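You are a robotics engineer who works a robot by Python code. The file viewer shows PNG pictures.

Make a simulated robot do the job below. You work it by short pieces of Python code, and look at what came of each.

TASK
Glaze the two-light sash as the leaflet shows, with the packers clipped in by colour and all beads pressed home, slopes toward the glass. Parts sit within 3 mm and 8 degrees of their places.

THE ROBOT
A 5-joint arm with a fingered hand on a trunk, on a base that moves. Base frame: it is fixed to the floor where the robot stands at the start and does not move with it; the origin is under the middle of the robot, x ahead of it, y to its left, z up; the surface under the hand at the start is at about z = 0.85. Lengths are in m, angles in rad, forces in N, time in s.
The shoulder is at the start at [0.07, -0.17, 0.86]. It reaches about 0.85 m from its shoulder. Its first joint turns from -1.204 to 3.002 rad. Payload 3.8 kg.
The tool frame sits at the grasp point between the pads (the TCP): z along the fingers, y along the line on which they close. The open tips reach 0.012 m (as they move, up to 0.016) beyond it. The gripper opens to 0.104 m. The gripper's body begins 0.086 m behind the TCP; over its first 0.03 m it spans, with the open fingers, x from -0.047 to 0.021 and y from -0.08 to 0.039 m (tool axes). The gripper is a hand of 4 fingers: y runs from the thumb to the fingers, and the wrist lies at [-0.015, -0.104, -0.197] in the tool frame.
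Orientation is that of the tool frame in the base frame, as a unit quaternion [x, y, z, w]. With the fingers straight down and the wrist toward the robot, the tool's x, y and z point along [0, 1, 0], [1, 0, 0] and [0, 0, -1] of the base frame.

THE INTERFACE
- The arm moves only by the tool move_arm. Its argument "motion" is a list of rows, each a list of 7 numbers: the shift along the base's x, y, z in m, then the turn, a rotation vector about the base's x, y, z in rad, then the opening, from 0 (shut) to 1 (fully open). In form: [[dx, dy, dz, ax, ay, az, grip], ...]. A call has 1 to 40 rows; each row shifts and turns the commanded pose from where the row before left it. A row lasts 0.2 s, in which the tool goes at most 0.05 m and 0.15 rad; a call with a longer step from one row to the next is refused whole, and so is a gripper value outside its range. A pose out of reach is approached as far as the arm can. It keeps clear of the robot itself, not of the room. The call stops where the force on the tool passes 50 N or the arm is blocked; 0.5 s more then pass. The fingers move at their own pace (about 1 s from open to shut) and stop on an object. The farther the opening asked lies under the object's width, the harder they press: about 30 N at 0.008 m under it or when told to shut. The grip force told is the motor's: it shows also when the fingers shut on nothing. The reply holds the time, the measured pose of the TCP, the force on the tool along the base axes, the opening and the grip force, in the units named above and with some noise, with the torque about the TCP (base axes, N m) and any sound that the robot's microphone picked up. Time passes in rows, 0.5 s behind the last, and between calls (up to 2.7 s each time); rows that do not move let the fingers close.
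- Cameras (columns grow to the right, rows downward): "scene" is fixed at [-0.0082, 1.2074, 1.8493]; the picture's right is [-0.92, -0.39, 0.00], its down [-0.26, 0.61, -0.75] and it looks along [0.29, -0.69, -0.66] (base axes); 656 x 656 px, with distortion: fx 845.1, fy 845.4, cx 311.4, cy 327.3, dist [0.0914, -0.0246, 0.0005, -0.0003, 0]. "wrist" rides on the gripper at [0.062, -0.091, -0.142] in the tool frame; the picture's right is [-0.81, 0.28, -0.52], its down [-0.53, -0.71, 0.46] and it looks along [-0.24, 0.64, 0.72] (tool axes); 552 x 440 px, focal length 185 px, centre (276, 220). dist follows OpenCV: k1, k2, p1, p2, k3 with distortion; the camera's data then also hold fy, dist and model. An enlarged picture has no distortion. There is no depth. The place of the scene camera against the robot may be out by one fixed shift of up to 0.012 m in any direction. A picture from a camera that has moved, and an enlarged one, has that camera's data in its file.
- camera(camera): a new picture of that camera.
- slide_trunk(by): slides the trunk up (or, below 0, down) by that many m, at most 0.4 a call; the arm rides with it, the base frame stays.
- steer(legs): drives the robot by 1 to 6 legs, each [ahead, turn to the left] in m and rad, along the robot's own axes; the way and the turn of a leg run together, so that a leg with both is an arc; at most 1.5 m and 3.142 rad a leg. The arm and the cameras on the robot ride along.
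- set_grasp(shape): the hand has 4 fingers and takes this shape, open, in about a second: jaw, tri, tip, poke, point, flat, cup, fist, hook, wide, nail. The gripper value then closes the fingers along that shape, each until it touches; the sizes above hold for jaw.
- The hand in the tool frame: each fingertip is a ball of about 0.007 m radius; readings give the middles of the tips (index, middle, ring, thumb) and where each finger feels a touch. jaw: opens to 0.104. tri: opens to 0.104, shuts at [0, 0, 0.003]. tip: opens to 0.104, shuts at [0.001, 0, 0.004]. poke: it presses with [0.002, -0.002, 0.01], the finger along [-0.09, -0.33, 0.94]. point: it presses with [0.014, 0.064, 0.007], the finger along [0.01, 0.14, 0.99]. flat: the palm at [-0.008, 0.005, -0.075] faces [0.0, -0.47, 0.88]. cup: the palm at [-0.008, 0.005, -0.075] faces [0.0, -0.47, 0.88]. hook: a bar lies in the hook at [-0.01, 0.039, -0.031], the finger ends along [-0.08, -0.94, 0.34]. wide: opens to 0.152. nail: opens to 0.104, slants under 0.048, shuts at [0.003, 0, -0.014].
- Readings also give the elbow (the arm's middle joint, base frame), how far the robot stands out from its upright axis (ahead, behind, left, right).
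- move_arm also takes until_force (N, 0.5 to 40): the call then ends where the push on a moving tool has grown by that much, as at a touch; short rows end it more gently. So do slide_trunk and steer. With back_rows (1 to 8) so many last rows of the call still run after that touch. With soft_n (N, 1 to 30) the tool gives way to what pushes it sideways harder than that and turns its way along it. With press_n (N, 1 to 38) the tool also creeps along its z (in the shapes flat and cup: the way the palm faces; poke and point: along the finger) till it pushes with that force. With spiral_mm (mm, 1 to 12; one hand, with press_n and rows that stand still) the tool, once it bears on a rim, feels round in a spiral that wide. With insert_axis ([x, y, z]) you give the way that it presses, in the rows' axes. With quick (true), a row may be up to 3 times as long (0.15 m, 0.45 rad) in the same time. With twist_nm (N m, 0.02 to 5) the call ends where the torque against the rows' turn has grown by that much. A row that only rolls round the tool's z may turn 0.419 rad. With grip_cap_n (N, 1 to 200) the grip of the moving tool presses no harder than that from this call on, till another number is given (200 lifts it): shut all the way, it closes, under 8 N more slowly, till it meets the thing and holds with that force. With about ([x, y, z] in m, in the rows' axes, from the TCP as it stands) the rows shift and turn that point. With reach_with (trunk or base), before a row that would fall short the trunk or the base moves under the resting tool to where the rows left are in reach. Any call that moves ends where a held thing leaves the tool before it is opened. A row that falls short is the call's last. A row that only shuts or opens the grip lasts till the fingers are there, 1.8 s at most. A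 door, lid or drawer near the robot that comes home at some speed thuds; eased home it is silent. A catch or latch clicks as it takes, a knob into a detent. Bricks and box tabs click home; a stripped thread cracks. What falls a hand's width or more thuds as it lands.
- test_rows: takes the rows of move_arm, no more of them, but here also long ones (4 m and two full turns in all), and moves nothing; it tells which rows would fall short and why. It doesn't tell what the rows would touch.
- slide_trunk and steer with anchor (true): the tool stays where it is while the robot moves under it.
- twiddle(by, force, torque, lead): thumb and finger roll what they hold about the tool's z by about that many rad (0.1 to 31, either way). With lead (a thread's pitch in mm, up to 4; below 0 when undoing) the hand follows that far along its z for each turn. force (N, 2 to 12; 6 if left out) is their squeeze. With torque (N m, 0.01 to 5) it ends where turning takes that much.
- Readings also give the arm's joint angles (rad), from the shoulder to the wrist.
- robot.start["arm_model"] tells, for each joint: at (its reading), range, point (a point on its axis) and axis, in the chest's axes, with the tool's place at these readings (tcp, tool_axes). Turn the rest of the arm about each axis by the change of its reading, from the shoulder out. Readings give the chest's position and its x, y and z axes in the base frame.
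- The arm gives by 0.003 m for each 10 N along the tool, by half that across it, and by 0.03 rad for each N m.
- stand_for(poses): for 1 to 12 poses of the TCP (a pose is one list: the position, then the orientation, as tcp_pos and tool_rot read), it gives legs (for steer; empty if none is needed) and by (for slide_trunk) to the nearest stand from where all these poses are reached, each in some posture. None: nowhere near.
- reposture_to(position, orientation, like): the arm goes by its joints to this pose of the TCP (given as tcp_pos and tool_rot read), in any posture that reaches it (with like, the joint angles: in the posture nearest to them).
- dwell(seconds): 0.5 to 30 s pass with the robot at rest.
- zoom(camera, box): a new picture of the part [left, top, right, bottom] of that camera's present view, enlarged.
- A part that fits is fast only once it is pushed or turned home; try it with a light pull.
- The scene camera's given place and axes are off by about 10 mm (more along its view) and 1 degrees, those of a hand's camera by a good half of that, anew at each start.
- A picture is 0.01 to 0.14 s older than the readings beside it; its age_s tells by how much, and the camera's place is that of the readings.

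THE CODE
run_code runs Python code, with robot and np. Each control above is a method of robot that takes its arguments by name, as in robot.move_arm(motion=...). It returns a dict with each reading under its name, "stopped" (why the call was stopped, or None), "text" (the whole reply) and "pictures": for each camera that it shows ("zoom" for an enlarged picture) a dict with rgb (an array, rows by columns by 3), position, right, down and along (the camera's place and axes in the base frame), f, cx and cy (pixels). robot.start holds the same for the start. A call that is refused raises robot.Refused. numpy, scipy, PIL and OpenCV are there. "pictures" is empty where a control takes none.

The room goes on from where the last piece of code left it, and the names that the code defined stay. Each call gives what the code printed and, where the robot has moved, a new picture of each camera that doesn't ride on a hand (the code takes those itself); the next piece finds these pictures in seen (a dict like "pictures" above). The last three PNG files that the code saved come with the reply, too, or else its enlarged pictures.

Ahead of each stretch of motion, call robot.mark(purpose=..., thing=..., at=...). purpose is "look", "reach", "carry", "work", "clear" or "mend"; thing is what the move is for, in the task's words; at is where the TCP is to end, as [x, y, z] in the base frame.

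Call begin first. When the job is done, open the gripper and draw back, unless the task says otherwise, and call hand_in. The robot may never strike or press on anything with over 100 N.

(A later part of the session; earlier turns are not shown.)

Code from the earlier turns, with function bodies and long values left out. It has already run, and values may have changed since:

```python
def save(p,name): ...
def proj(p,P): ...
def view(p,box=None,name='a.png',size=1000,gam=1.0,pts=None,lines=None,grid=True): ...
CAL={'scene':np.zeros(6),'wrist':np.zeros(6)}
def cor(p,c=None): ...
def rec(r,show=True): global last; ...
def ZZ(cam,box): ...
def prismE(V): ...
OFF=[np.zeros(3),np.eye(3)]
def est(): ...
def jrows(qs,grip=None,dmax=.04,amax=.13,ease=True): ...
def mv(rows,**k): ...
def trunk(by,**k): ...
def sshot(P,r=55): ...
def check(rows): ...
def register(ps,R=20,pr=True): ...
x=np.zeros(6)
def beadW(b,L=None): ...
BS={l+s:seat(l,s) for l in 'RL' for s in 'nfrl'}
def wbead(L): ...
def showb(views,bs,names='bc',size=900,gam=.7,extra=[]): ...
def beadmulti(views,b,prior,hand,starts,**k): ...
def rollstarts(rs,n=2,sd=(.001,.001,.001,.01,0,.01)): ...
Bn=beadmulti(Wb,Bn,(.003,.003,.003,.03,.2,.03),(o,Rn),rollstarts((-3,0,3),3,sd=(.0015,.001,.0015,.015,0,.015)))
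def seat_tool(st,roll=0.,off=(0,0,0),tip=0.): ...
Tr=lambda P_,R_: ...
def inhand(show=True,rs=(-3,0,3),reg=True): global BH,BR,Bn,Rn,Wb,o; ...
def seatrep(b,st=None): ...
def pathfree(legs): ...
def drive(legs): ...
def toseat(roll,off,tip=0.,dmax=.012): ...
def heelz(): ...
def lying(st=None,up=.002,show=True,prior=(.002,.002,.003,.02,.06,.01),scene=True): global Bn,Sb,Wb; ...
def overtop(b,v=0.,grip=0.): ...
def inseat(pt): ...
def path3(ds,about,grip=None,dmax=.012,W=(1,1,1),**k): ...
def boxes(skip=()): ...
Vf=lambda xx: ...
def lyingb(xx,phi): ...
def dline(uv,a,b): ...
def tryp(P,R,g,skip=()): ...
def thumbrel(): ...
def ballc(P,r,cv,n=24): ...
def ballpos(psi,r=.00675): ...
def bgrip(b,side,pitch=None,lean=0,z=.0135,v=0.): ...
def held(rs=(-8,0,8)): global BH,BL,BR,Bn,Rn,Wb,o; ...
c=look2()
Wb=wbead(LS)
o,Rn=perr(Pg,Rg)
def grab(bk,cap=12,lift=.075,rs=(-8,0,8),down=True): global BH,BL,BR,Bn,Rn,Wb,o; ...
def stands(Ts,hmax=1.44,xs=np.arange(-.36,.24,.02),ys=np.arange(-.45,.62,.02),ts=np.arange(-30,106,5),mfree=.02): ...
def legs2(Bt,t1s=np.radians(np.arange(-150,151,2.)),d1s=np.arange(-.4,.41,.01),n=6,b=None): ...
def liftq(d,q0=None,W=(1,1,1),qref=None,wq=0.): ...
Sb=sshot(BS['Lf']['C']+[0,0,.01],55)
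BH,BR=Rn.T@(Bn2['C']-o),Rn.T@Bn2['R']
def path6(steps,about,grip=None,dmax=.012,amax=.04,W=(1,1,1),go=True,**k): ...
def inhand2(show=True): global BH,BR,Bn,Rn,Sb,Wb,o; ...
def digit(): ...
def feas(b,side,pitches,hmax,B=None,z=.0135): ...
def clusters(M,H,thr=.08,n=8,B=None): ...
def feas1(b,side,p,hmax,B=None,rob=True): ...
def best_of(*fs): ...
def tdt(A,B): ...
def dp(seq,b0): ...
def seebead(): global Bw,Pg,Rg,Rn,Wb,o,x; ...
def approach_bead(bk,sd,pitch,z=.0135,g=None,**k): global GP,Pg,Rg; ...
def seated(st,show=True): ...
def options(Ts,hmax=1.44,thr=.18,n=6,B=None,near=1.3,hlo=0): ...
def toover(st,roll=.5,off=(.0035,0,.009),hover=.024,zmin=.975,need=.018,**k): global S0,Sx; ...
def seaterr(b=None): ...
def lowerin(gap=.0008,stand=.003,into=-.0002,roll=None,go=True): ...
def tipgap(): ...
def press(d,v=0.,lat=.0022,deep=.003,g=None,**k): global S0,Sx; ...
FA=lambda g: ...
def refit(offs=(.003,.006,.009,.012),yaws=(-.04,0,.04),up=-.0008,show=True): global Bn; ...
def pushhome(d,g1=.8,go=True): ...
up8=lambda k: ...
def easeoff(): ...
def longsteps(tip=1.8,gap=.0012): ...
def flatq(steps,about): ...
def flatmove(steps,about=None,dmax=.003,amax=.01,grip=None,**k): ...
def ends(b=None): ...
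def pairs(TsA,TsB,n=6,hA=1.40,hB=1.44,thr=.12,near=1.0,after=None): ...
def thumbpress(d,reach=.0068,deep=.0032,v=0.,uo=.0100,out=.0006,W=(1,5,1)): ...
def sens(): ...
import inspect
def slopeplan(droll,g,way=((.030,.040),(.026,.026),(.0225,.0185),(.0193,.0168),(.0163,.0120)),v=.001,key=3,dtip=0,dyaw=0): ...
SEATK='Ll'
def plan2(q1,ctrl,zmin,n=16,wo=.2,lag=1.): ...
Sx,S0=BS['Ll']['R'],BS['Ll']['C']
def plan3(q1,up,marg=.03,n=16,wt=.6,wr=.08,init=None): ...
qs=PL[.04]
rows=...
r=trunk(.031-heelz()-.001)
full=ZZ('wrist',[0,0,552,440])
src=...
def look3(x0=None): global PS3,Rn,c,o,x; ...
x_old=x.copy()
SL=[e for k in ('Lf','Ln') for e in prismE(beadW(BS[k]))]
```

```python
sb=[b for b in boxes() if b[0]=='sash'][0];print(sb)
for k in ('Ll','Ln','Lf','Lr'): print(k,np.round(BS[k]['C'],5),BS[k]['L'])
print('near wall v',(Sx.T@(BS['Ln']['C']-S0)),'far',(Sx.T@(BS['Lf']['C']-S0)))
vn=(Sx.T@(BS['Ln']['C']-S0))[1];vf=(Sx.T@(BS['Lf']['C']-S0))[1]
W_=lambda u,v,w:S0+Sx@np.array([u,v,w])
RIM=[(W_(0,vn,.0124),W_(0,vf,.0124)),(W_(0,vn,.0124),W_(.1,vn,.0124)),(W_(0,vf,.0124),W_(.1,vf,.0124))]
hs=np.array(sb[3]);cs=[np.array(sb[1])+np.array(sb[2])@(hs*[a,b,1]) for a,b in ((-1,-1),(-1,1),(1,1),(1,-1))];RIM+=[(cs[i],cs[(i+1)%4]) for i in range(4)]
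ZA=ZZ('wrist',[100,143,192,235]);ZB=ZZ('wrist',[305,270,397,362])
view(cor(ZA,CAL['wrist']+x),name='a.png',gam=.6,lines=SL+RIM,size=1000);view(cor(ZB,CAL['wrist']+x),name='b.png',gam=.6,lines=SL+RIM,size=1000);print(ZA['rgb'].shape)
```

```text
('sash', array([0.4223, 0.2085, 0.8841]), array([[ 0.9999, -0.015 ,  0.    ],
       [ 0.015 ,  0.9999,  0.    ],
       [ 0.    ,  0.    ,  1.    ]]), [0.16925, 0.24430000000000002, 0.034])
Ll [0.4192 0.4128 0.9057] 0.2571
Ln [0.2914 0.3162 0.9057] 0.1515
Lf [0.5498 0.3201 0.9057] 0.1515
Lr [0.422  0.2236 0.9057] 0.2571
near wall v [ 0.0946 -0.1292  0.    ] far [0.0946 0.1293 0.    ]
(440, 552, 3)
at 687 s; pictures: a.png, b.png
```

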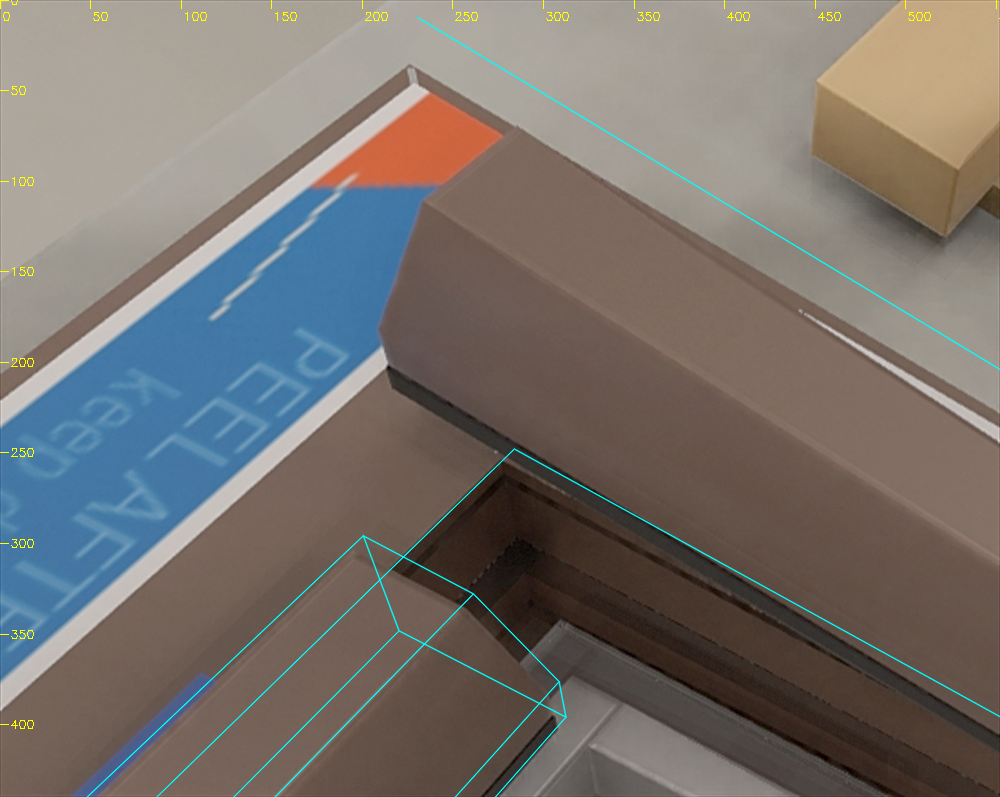

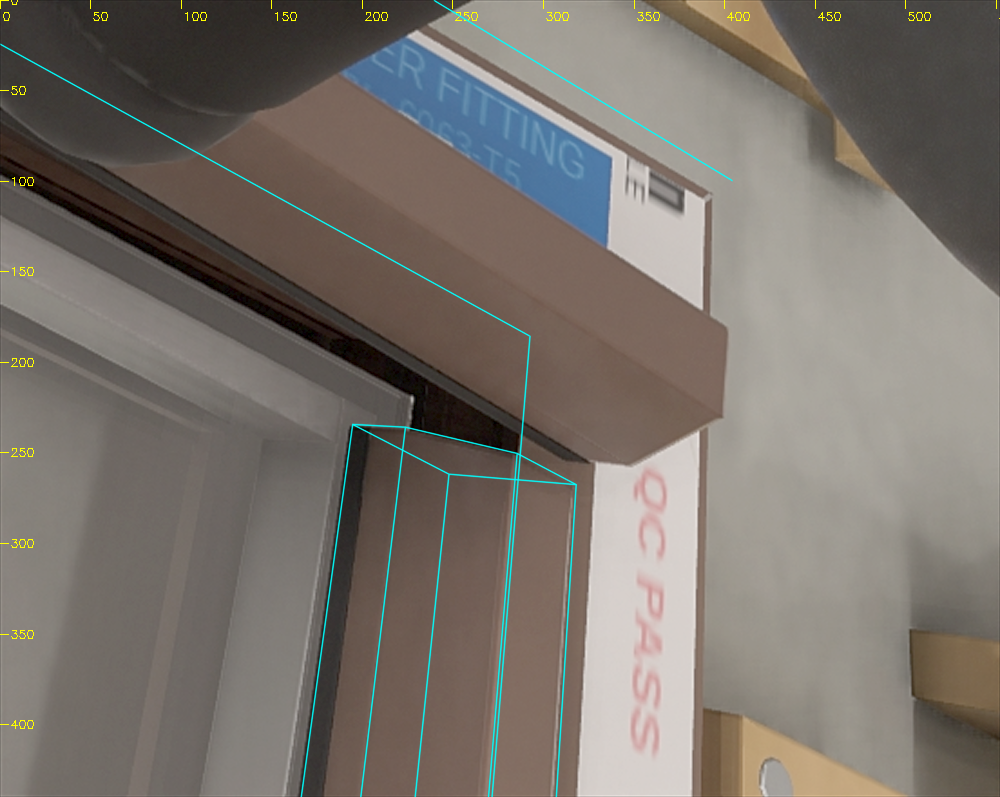

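```python
k_=1000/552;Vs=np.array([p for e in SL+RIM[:3] for p in e])
MAN=[]
for Z,pairs_ in ((ZA,[((514,449),(506,461)),((363,536),(353,553)),((473,594),(465,609))]),(ZB,[((576,485),(575,486)),((517,454),(518,455)),((353,424),(353,424.5))])):
    cc=cor(Z,CAL['wrist']+x);uv=proj(cc,Vs)
    for a_,b_ in pairs_:
        i=np.argmin(np.linalg.norm(uv-np.array(a_)/k_,axis=1));MAN.append((Z,Vs[i],uv[i]+(np.array(b_)-a_)/k_))
src2=src.replace('def register2(','def register3(').replace("            return np.concatenate(r)","            r+=[(proj(cor(Z,c0+x),P)-uv)*1.2 for Z,P,uv in MAN]\n            return np.concatenate(r)")
exec(src2);c,x=register3(PS3,20,x0=x,pri=(.003,.006));o,Rn=est();print(x,[np.round(proj(cor(Z,CAL['wrist']+x),P)-uv,1).tolist() for Z,P,uv in MAN])
def inhand3(show=True,C0=None):
    global Wb,Sb,Bn,BH,BR
    Wb=wbead(BL);Sb=sshot(BS[SEATK]['C']+[0,0,.01],85);b={'C':o+Rn@BH,'R':Rn@BR,'L':BL}
    Bn=beadmulti(Wb+[Sb],b,(.0015,.002,.0015,.02,.1,.03),(o,Rn),rollstarts((-3,0,3),2,sd=(.0007,.0007,.0007,.015,0,.02)),Rs=(12,7,4,2.5));BH,BR=Rn.T@(Bn['C']-o),Rn.T@Bn['R'];d=seatrep(Bn)
    print('tips in bead frame',np.round((o+np.array(last['fingertips'])[[0,1,3]]@Rn.T-Bn['C'])@Bn['R']*1e3,1).tolist())
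    if show: showb(Wb,[Bn]);showb([Sb],[Bn],'a')
    return d
d=inhand3();print(np.round(sens(),2),tipgap())
```

```text
reg pts 9 lines 57 rms 0.66 off mm [-2.0061  0.9047  1.3685] mrad [ 2.4176 -0.191   0.6207]
[-0.0009 -0.0019 -0.0011  0.0022  0.0012 -0.0001] [[-0.8, -1.5], [-0.3, -2.8], [-0.7, -1.9], [0.3, 0.2], [-0.8, 0.5], [-0.2, 0.7]]
Traceback (most recent call last):
  File "code323", line 17, in <module>
    d=inhand3();print(np.round(sens(),2),tipgap())
  File "code323", line 12, in inhand3
    Wb=wbead(BL);Sb=sshot(BS[SEATK]['C']+[0,0,.01],85);b={'C':o+Rn@BH,'R':Rn@BR,'L':BL}
  File "code173", line 7, in wbead
    return [cor(ZZ('wrist',b_),CAL['wrist']+x) for b_ in bx]
                ~~^^^^^^^^^^^^
  File "code32", line 4, in ZZ
    def ZZ(cam,box): return tag(Z(cam,[int(b) for b in box]),cam)
                                ~^^^^^^^^^^^^^^^^^^^^^^^^^^^
TypeError: 'dict' object is not callable
at 687 s; pictures: none, as the robot has not moved
```

```python
import linecache,dis,types
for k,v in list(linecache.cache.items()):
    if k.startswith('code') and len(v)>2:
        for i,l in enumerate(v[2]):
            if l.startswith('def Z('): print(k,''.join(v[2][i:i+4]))
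def gl(co):
    s={i.argval for i in dis.get_instructions(co) if i.opname=='LOAD_GLOBAL'}
    for k in co.co_consts:
        if isinstance(k,types.CodeType): s|=gl(k)
    return s
mine=set('sb hs cs src src2 W_ Vs k_ full res T L m h q e f p t0 up pts yaws ch row best Ts Bs fr cc uv i Z ZA ZB SL RIM vn vf MAN a_ b_ pairs_ PL qs0 q1 dh ctrl TsB pit b0 n g0 dm am path rows legs d r'.split())
for k,v in list(globals().items()):
    if isinstance(v,types.FunctionType) and v.__code__.co_filename.startswith('code'):
        u=gl(v.__code__)&mine
        if u: print(k,u)
```

```text
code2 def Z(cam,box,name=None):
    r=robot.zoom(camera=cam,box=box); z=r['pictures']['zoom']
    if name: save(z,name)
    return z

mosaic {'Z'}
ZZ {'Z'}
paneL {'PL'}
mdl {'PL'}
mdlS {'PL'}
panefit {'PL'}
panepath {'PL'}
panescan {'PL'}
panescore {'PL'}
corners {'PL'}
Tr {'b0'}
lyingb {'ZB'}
at 687 s; pictures: none, as the robot has not moved
```

```python
def Z(cam,box,name=None):
    r=robot.zoom(camera=cam,box=box); z=r['pictures']['zoom']
    if name: save(z,name)
    return z
ZA2,ZB2=ZA,ZB;ZB=.85
d=inhand3();print(np.round(sens(),2),tipgap(),o,last['tcp_pos'])
```

```text
score 150 of 203 (next [150, 149, 149, 149]) moved mm [ 0.5  0.1 -0.5] deg (tip, roll, yaw) [-0.6  0.7 -0.4] sd [0.04 0.1  0.06 0.05 0.28 0.03]
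bead at: off wall -5.5, along -2.4, up 29.7 mm; tip, roll, yaw [-2.5  2.7 -2. ] heel ends (off wall, up) [[-9.8, 35.4], [-1.2, 24.0]]
tips in bead frame [[-4.4, -7.9, 13.9], [-4.3, 7.5, 13.7], [19.2, -0.9, 17.4]]
[-0.83 -0.48  0.22  2.28  0.27] 0.022599552852155647 [0.4176 0.411  0.9537] [0.4191, 0.4106, 0.9536]
at 687 s; pictures: b.png, c.png, a.png
```

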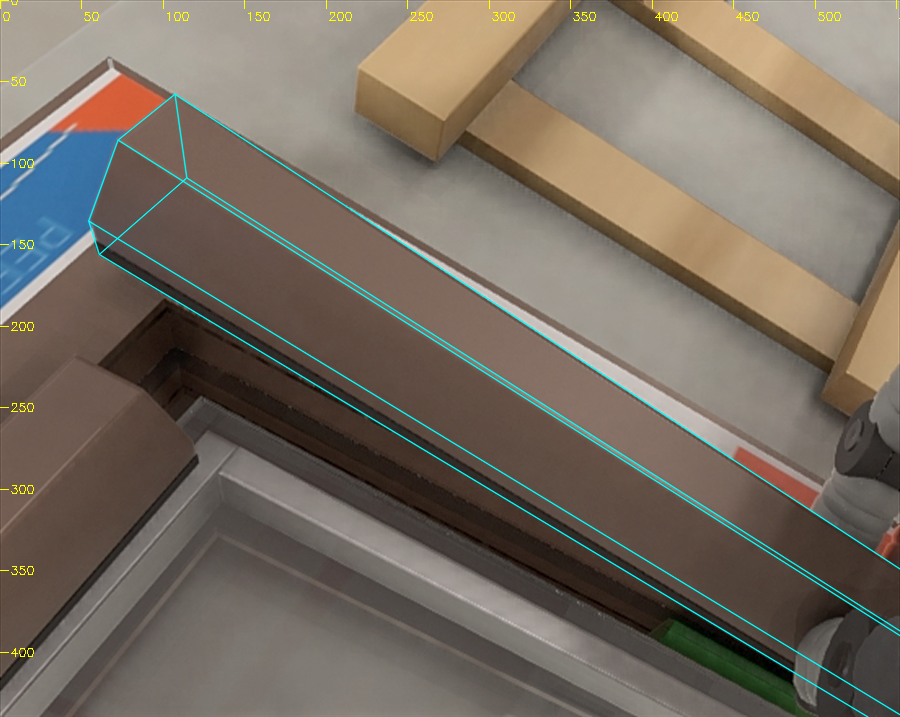

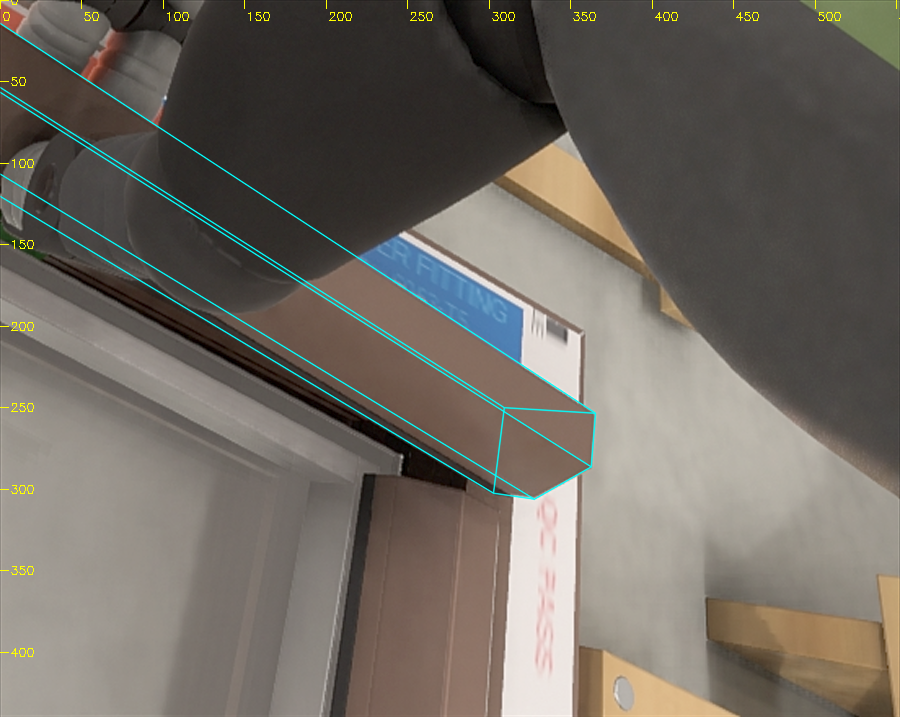

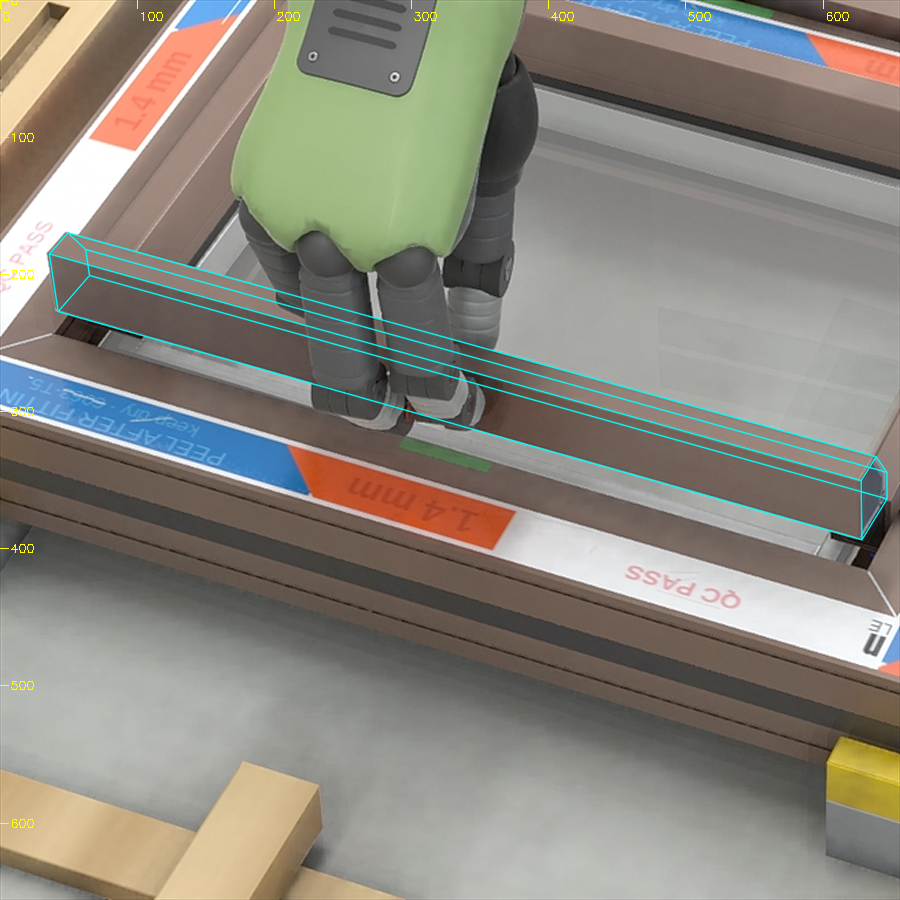

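```python
robot.mark(purpose='carry',thing='long bead',at=[float(v) for v in seat_tool('Ll',0,(0,0,.007))[0]])
r=flatmove([((.0015,.0004),(.9,-1.,1.2)),((.0033,.0009),(1.5,-3.2,2.0))],dmax=.004,amax=.018)
print(r['stopped'],r['gripper_width'],r['fingertips'])
o,Rn=est();d=inhand3();print(np.round(sens(),2),tipgap())
```

```text
height gives mm [ -3.4 -10.7]
t 688.6 tcp [0.4187, 0.4068, 0.9426] F [-0.4, 0.9, -0.8] w 0.0117 ff 11.6 chest 1.2995 {'touch': [[0.0084, 0.0072, 0.0039], [-0.008, 0.0056, 0.0047], None, [0.0002, -0.0079, 0.0053]], 'stops so far': 1}
None 0.0117 [[0.0079, 0.0114, 0.0027], [-0.0075, 0.0111, 0.0033], [-0.0255, -0.0033, -0.0661], [0.0002, -0.0131, 0.0032]]
score 167 of 202 (next [166, 166, 166, 166]) moved mm [-0.   0.1  0.1] deg (tip, roll, yaw) [ 0.2 -0.2  0.1] sd [0.04 0.09 0.06 0.04 0.25 0.03]
bead at: off wall -1.6, along -1.0, up 18.7 mm; tip, roll, yaw [-0.7 -0.4 -0. ] heel ends (off wall, up) [[-1.7, 20.3], [-1.6, 17.0]]
tips in bead frame [[-4.3, -8.0, 13.9], [-4.2, 7.4, 13.6], [19.8, 0.1, 17.4]]
[-0.74 -0.47 -0.21  2.8   0.49] 0.011530902189852199
at 689 s; pictures: scene, b.png, c.png, a.png
```

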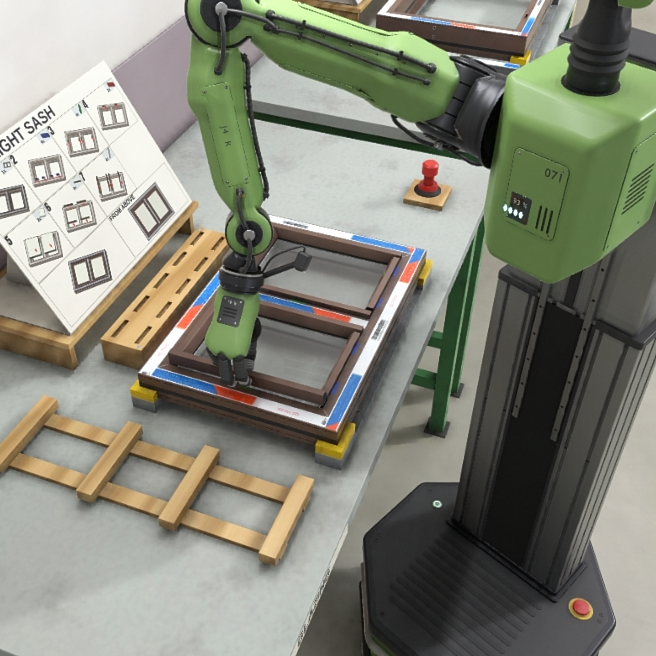

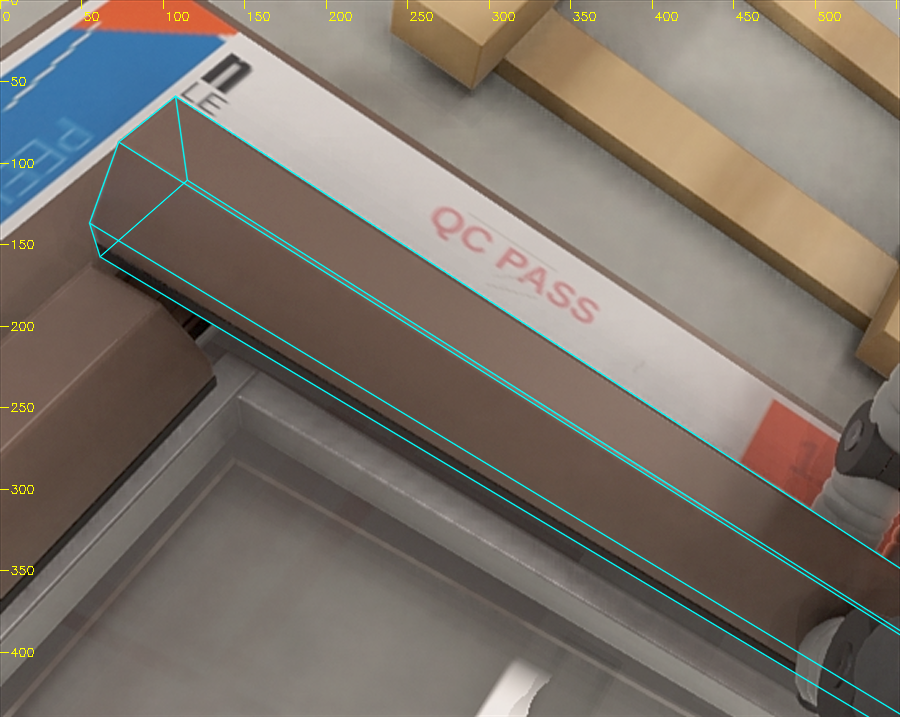

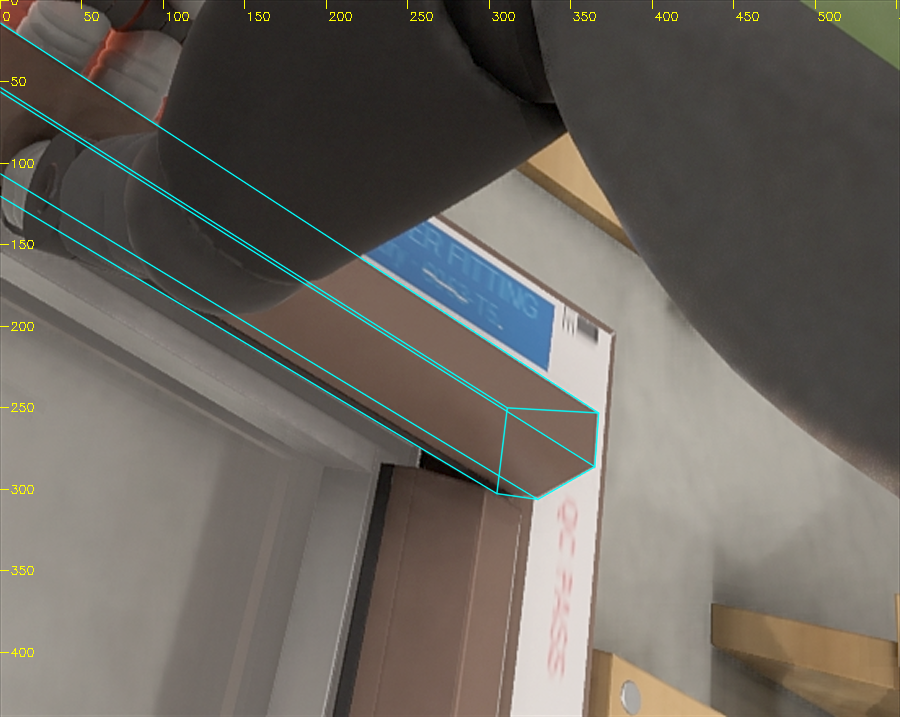

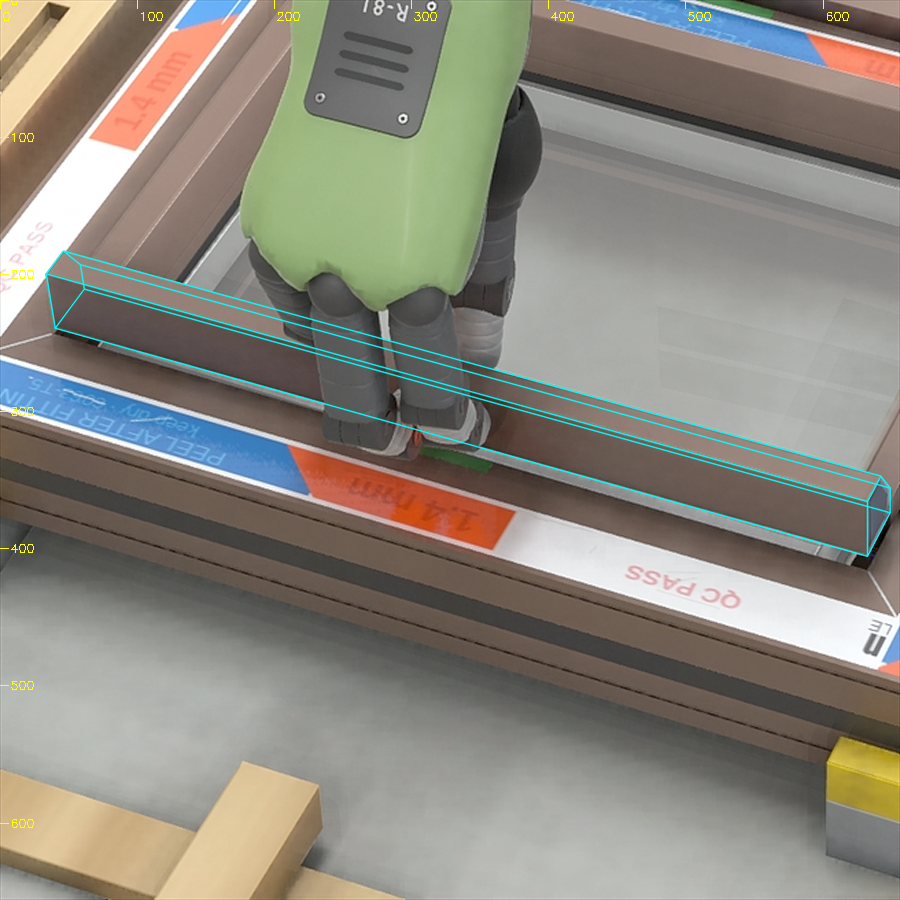

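```python
r=flatmove([((.0028,-.0006),(0,0,0))],dmax=.002)
o,Rn=est();d=inhand3(False);tg=tipgap();print('tipgap',tg,r['contact_force'])
E=ends();assert E[:,0].min()>-.0001 and E[:,0].max()<.0025 and -.003<d[1]<-.0005,E
r=trunk(-tg+.0003,until_force=6);print(r['stopped'],r.get('heard'),r['contact_force'],r['fingertips'])
o,Rn=est();d=inhand3();print(np.round(sens(),2),tipgap())
```

```text
height gives mm [-1.8]
t 689.4 tcp [0.4201, 0.4051, 0.9407] F [0.0, -0.3, -0.6] w 0.0117 ff 12.0 chest 1.2995 {'touch': [[0.0077, 0.0071, 0.0034], [-0.008, 0.0065, 0.004], None, [0.0005, -0.0076, 0.0047]], 'stops so far': 1}
score 141 of 201 (next [140, 140, 140, 140]) moved mm [ 0.3 -0.8  1. ] deg (tip, roll, yaw) [ 0.1 -0.2 -0.1] sd [0.04 0.11 0.07 0.05 0.28 0.03]
bead at: off wall -0.6, along -1.7, up 18.3 mm; tip, roll, yaw [-0.7 -0.7 -0.1] heel ends (off wall, up) [[-0.9, 19.9], [-0.4, 16.7]]
tips in bead frame [[-4.7, -7.2, 12.9], [-4.6, 8.2, 12.6], [19.5, 0.9, 16.3]]
tipgap 0.010094096799343477 [0.0, -0.3, -0.6]
Traceback (most recent call last):
  File "code327", line 4, in <module>
    E=ends();assert E[:,0].min()>-.0001 and E[:,0].max()<.0025 and -.003<d[1]<-.0005,E
                    ^^^^^^^^^^^^^^^^^^^^^^^^^^^^^^^^^^^^^^^^^^^^^^^^^^^^^^^^^^^^^^^^
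AssertionError: [[-0.0009 -0.1302  0.0199]
 [-0.0004  0.1269  0.0167]]
at 689 s; pictures: scene, 2304_zoom.png, 2305_zoom.png, 2306_zoom.png
```

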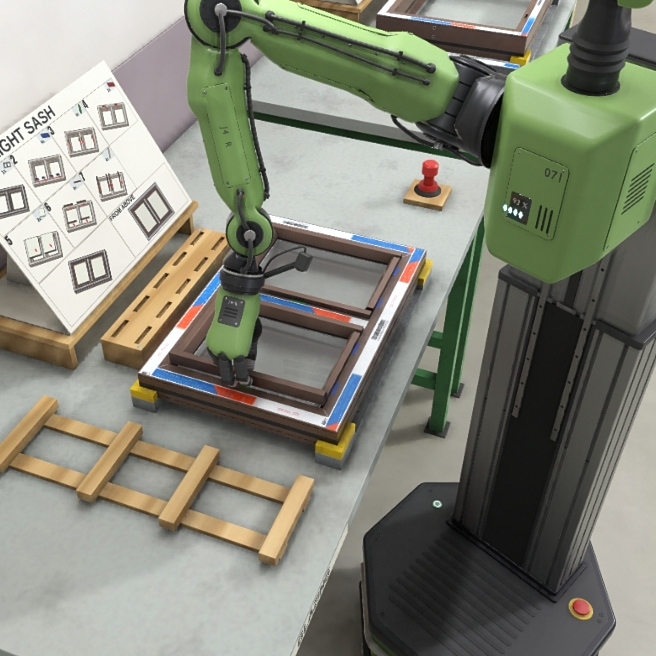

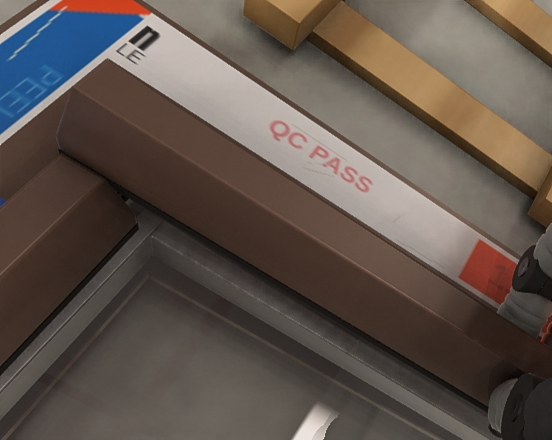

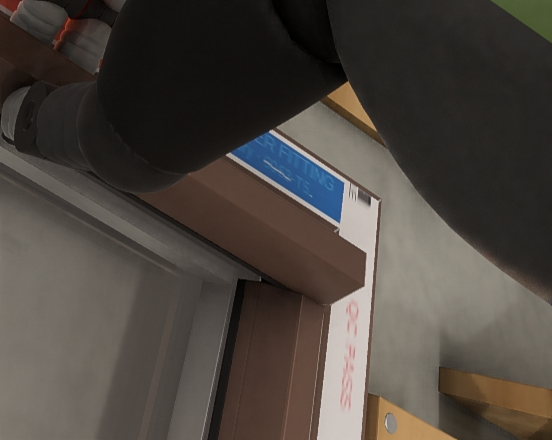

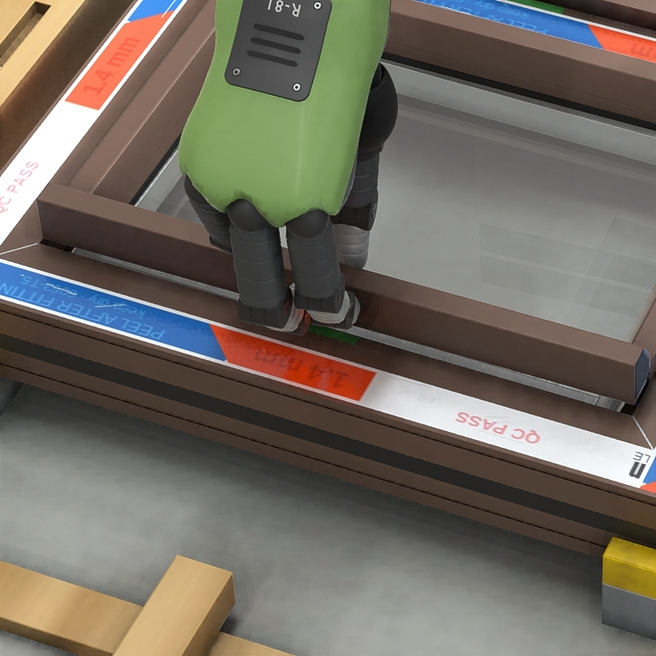

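```python
def look3(x0=None):
    global c,x,o,Rn,PS3
    PS3=[ZZ('wrist',b_) for b_ in ([150,130,290,242],[0,140,200,300],[0,220,276,440],[300,250,420,346],[280,312,440,440],[90,120,230,232])];c,x=register2(PS3,20,x0=x0);o,Rn=est();return c
look3(x);print(x);d=inhand3(False)
BL_=prismE(beadW(Bn))
ZA2=ZZ('wrist',[105,150,197,242]);ZB2=ZZ('wrist',[305,265,397,357])
view(cor(ZA2,CAL['wrist']+x),name='a.png',gam=.6,lines=SL+RIM[:3]+list(BL_),size=1000);view(cor(ZB2,CAL['wrist']+x),name='b.png',gam=.6,lines=SL+RIM[:3]+list(BL_),size=1000);view(cor(ZA2,CAL['wrist']+x),name='c.png',gam=.5,size=1000)
```

```text
reg pts 17 lines 78 rms 0.21 off mm [-2.075  -0.9769  0.6044] mrad [1.4136 0.9381 1.2476]
[-0.0017 -0.0003 -0.0015  0.0021 -0.0003 -0.0002]
score 149 of 201 (next [149, 149, 149, 149]) moved mm [-0.4  0.9 -0.8] deg (tip, roll, yaw) [ 0.1 -0.1 -0. ] sd [0.04 0.1  0.07 0.05 0.28 0.03]
bead at: off wall 0.9, along -0.9, up 16.6 mm; tip, roll, yaw [-0.7 -0.9 -0.1] heel ends (off wall, up) [[0.7, 18.3], [1.1, 15.0]]
tips in bead frame [[-4.2, -8.1, 13.8], [-4.2, 7.3, 13.4], [19.9, 0.1, 17.1]]
at 689 s; pictures: a.png, b.png, c.png
```

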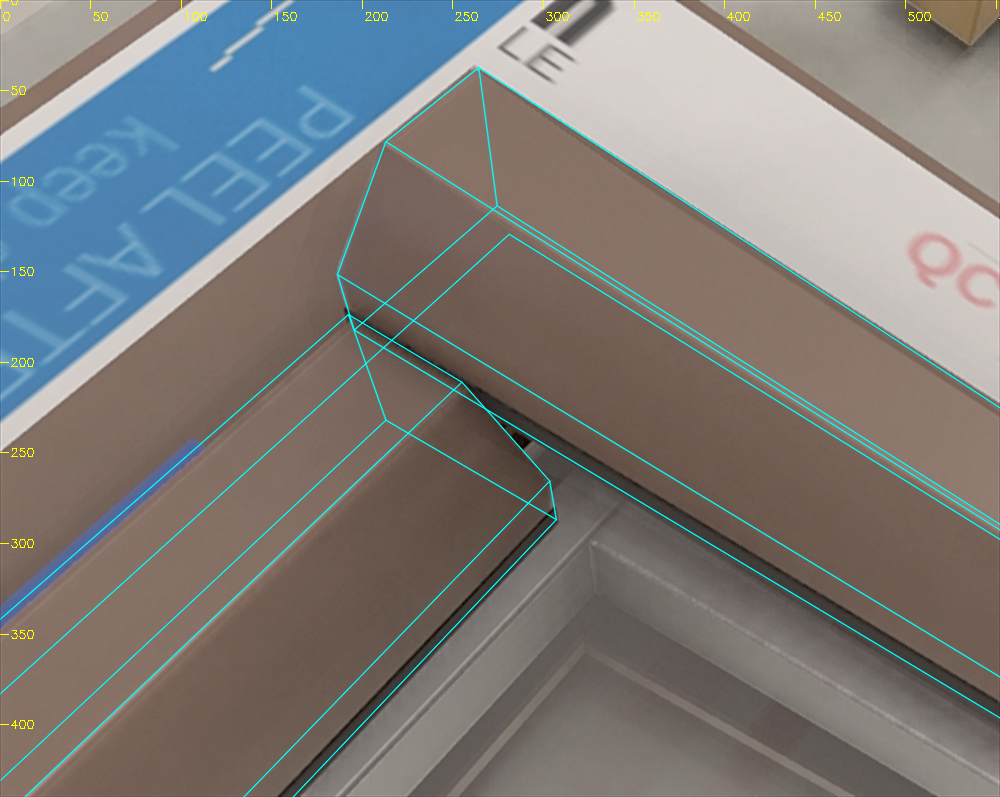

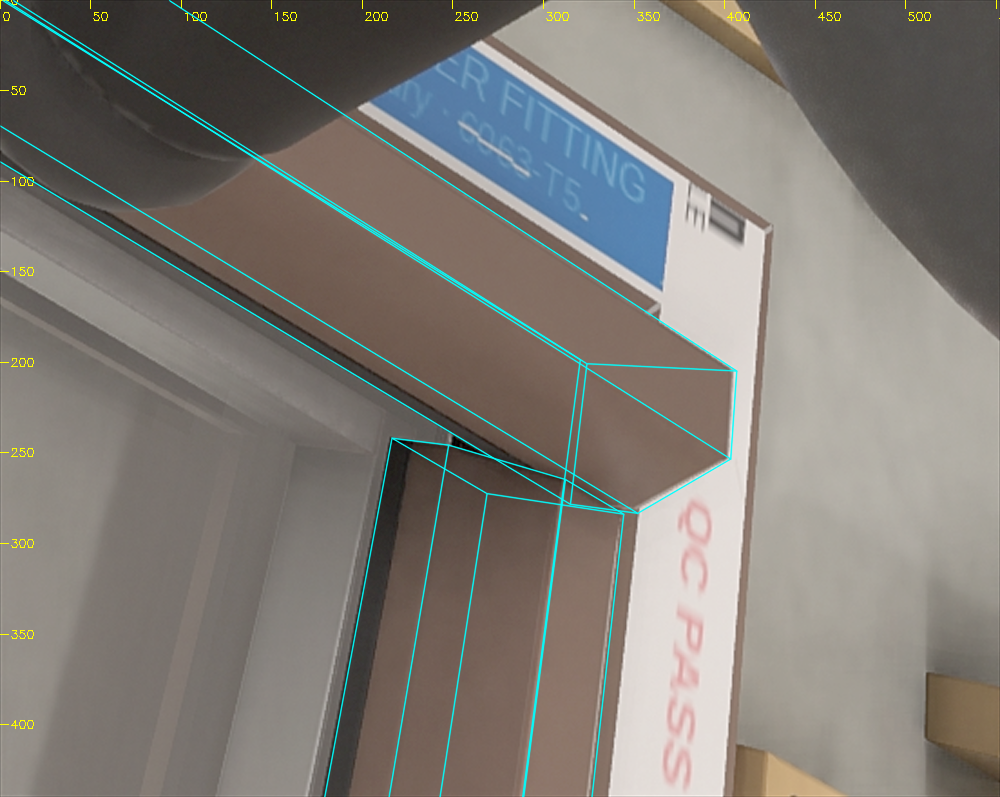

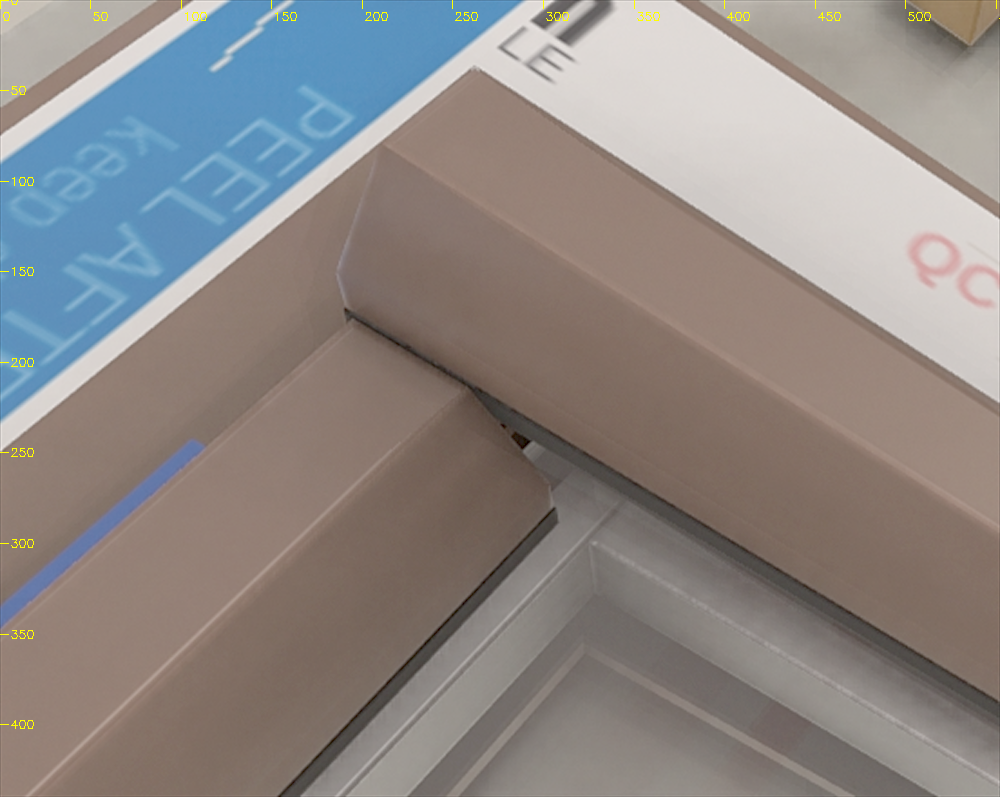

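```python
tg=tipgap();print(tg)
r=trunk(-tg+.0003,until_force=6);print(r['stopped'],r.get('heard'),r['contact_force'],r['fingertips'])
look3(x);d=inhand3();print(np.round(sens(),2),tipgap())
```

```text
0.009311235181188593
t 690.4 tcp [0.4205, 0.405, 0.9307] F [-0.1, -0.1, -0.3] w 0.0122 ff 11.8 chest 1.2913 {'touch': [[0.0093, 0.008, 0.0047], [-0.0082, 0.0056, 0.004], None, [0.0004, -0.0085, 0.0037]], 'stops so far': 1}
None None [-0.1, -0.1, -0.3] [[0.0089, 0.0111, 0.0033], [-0.0087, 0.0114, 0.0023], [-0.0255, -0.0033, -0.0661], [0.0002, -0.0131, 0.0032]]
reg pts 18 lines 76 rms 0.19 off mm [-2.1054 -0.106  -0.3076] mrad [0.6513 0.5161 1.2512]
score 128 of 200 (next [128, 127, 127, 127]) moved mm [0.4 0.2 0.7] deg (tip, roll, yaw) [-0.9  1.6  0.1] sd [0.04 0.1  0.08 0.05 0.25 0.03]
bead at: off wall 1.3, along -0.6, up 8.9 mm; tip, roll, yaw [-1.7  0.7 -0.1] heel ends (off wall, up) [[1.2, 12.6], [1.5, 5.2]]
tips in bead frame [[-4.2, -9.2, 12.0], [-5.1, 8.4, 13.5], [19.4, -0.2, 16.8]]
[-0.73 -0.46 -0.14  2.77  0.45] 0.0006319609876298538
at 690 s; pictures: scene, b.png, c.png, a.png
```

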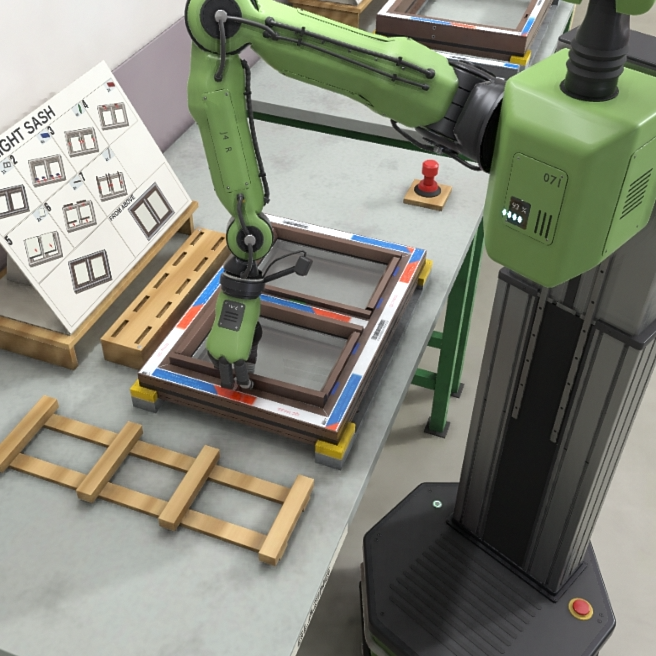

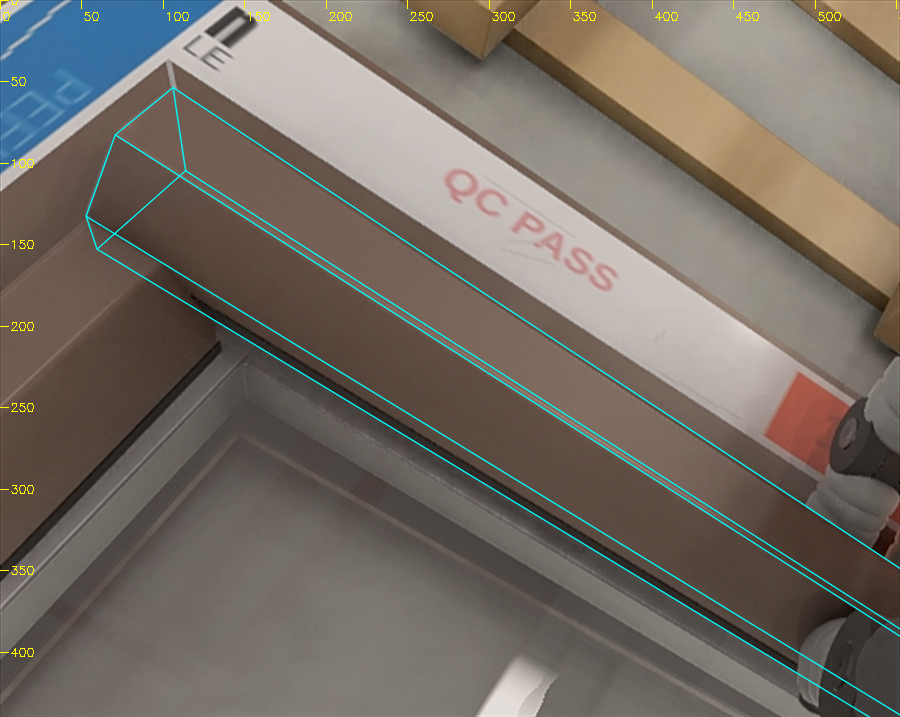

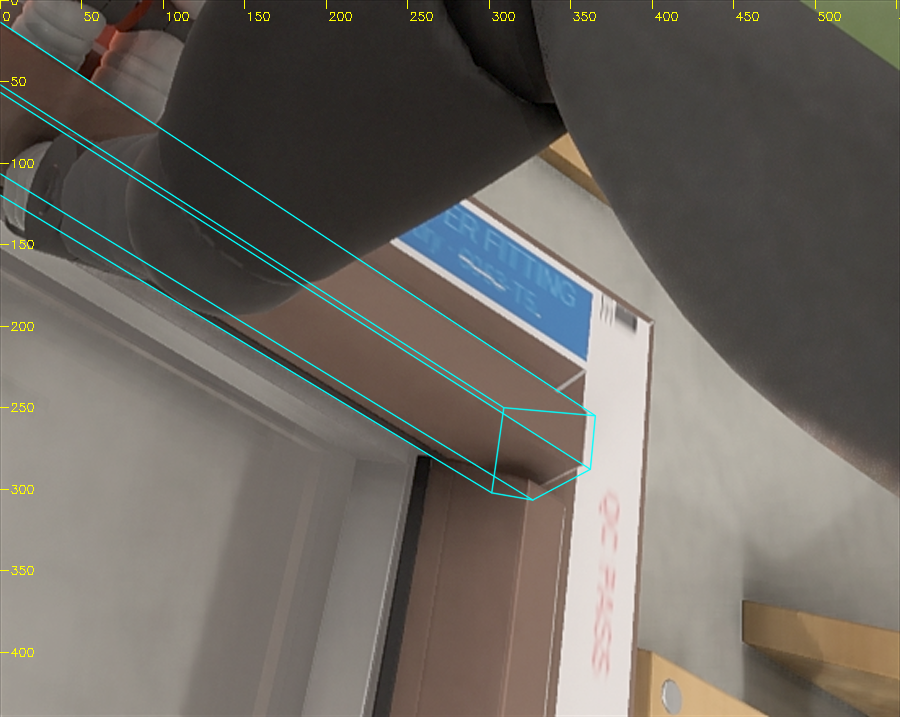

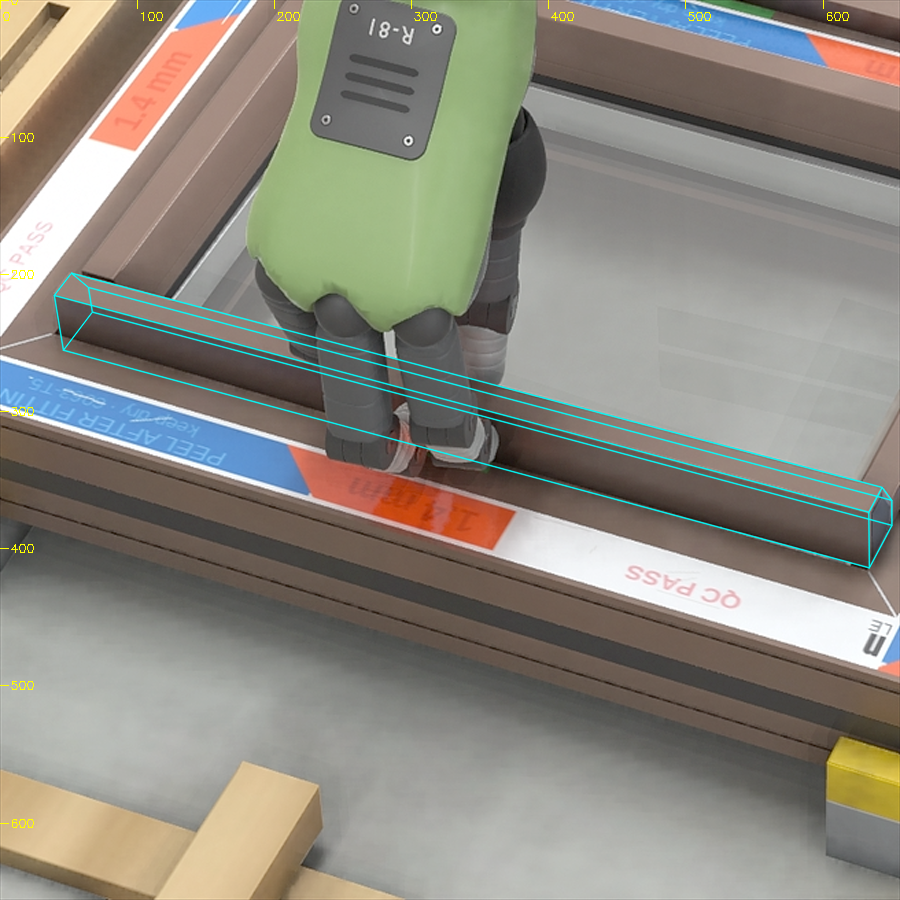

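```python
r=flatmove([((-.0002,.0014),(.1,.1,0)),((-.0003,.0022),(.9,.15,0))],dmax=.001,amax=.008)
print(r['stopped'],r.get('heard'),r['contact_force'],r['fingertips'])
look3(x);d=inhand3();print(tipgap())
```

```text
height gives mm [-0.2 -0.5]
t 691.5 tcp [0.4212, 0.4045, 0.9312] F [-1.6, 0.3, -0.2] w 0.0124 ff 12.4 chest 1.2905 {'touch': [[0.0083, 0.0074, 0.0042], [-0.0085, 0.0067, 0.0045], None, [-0.0004, -0.0079, 0.0033]], 'stops so far': 1}
None None [-1.6, 0.3, -0.2] [[0.0094, 0.0125, 0.0026], [-0.0087, 0.0114, 0.0023], [-0.0255, -0.0033, -0.0661], [0.0, -0.0135, 0.0018]]
reg pts 17 lines 74 rms 0.20 off mm [-1.6068  0.4302 -0.478 ] mrad [1.7292 0.9022 1.2403]
score 134 of 202 (next [133, 133, 133, 133]) moved mm [-0.4 -0.2 -0.8] deg (tip, roll, yaw) [0.4 0.1 0.3] sd [0.04 0.1  0.08 0.05 0.26 0.03]
bead at: off wall 0.4, along 0.5, up 7.2 mm; tip, roll, yaw [-0.7  1.   0.2] heel ends (off wall, up) [[0.8, 8.6], [0.0, 5.7]]
tips in bead frame [[-5.4, -9.5, 13.3], [-4.6, 8.6, 14.2], [19.9, 0.1, 19.1]]
0.00012478688388428694
at 692 s; pictures: scene, b.png, c.png, a.png
```

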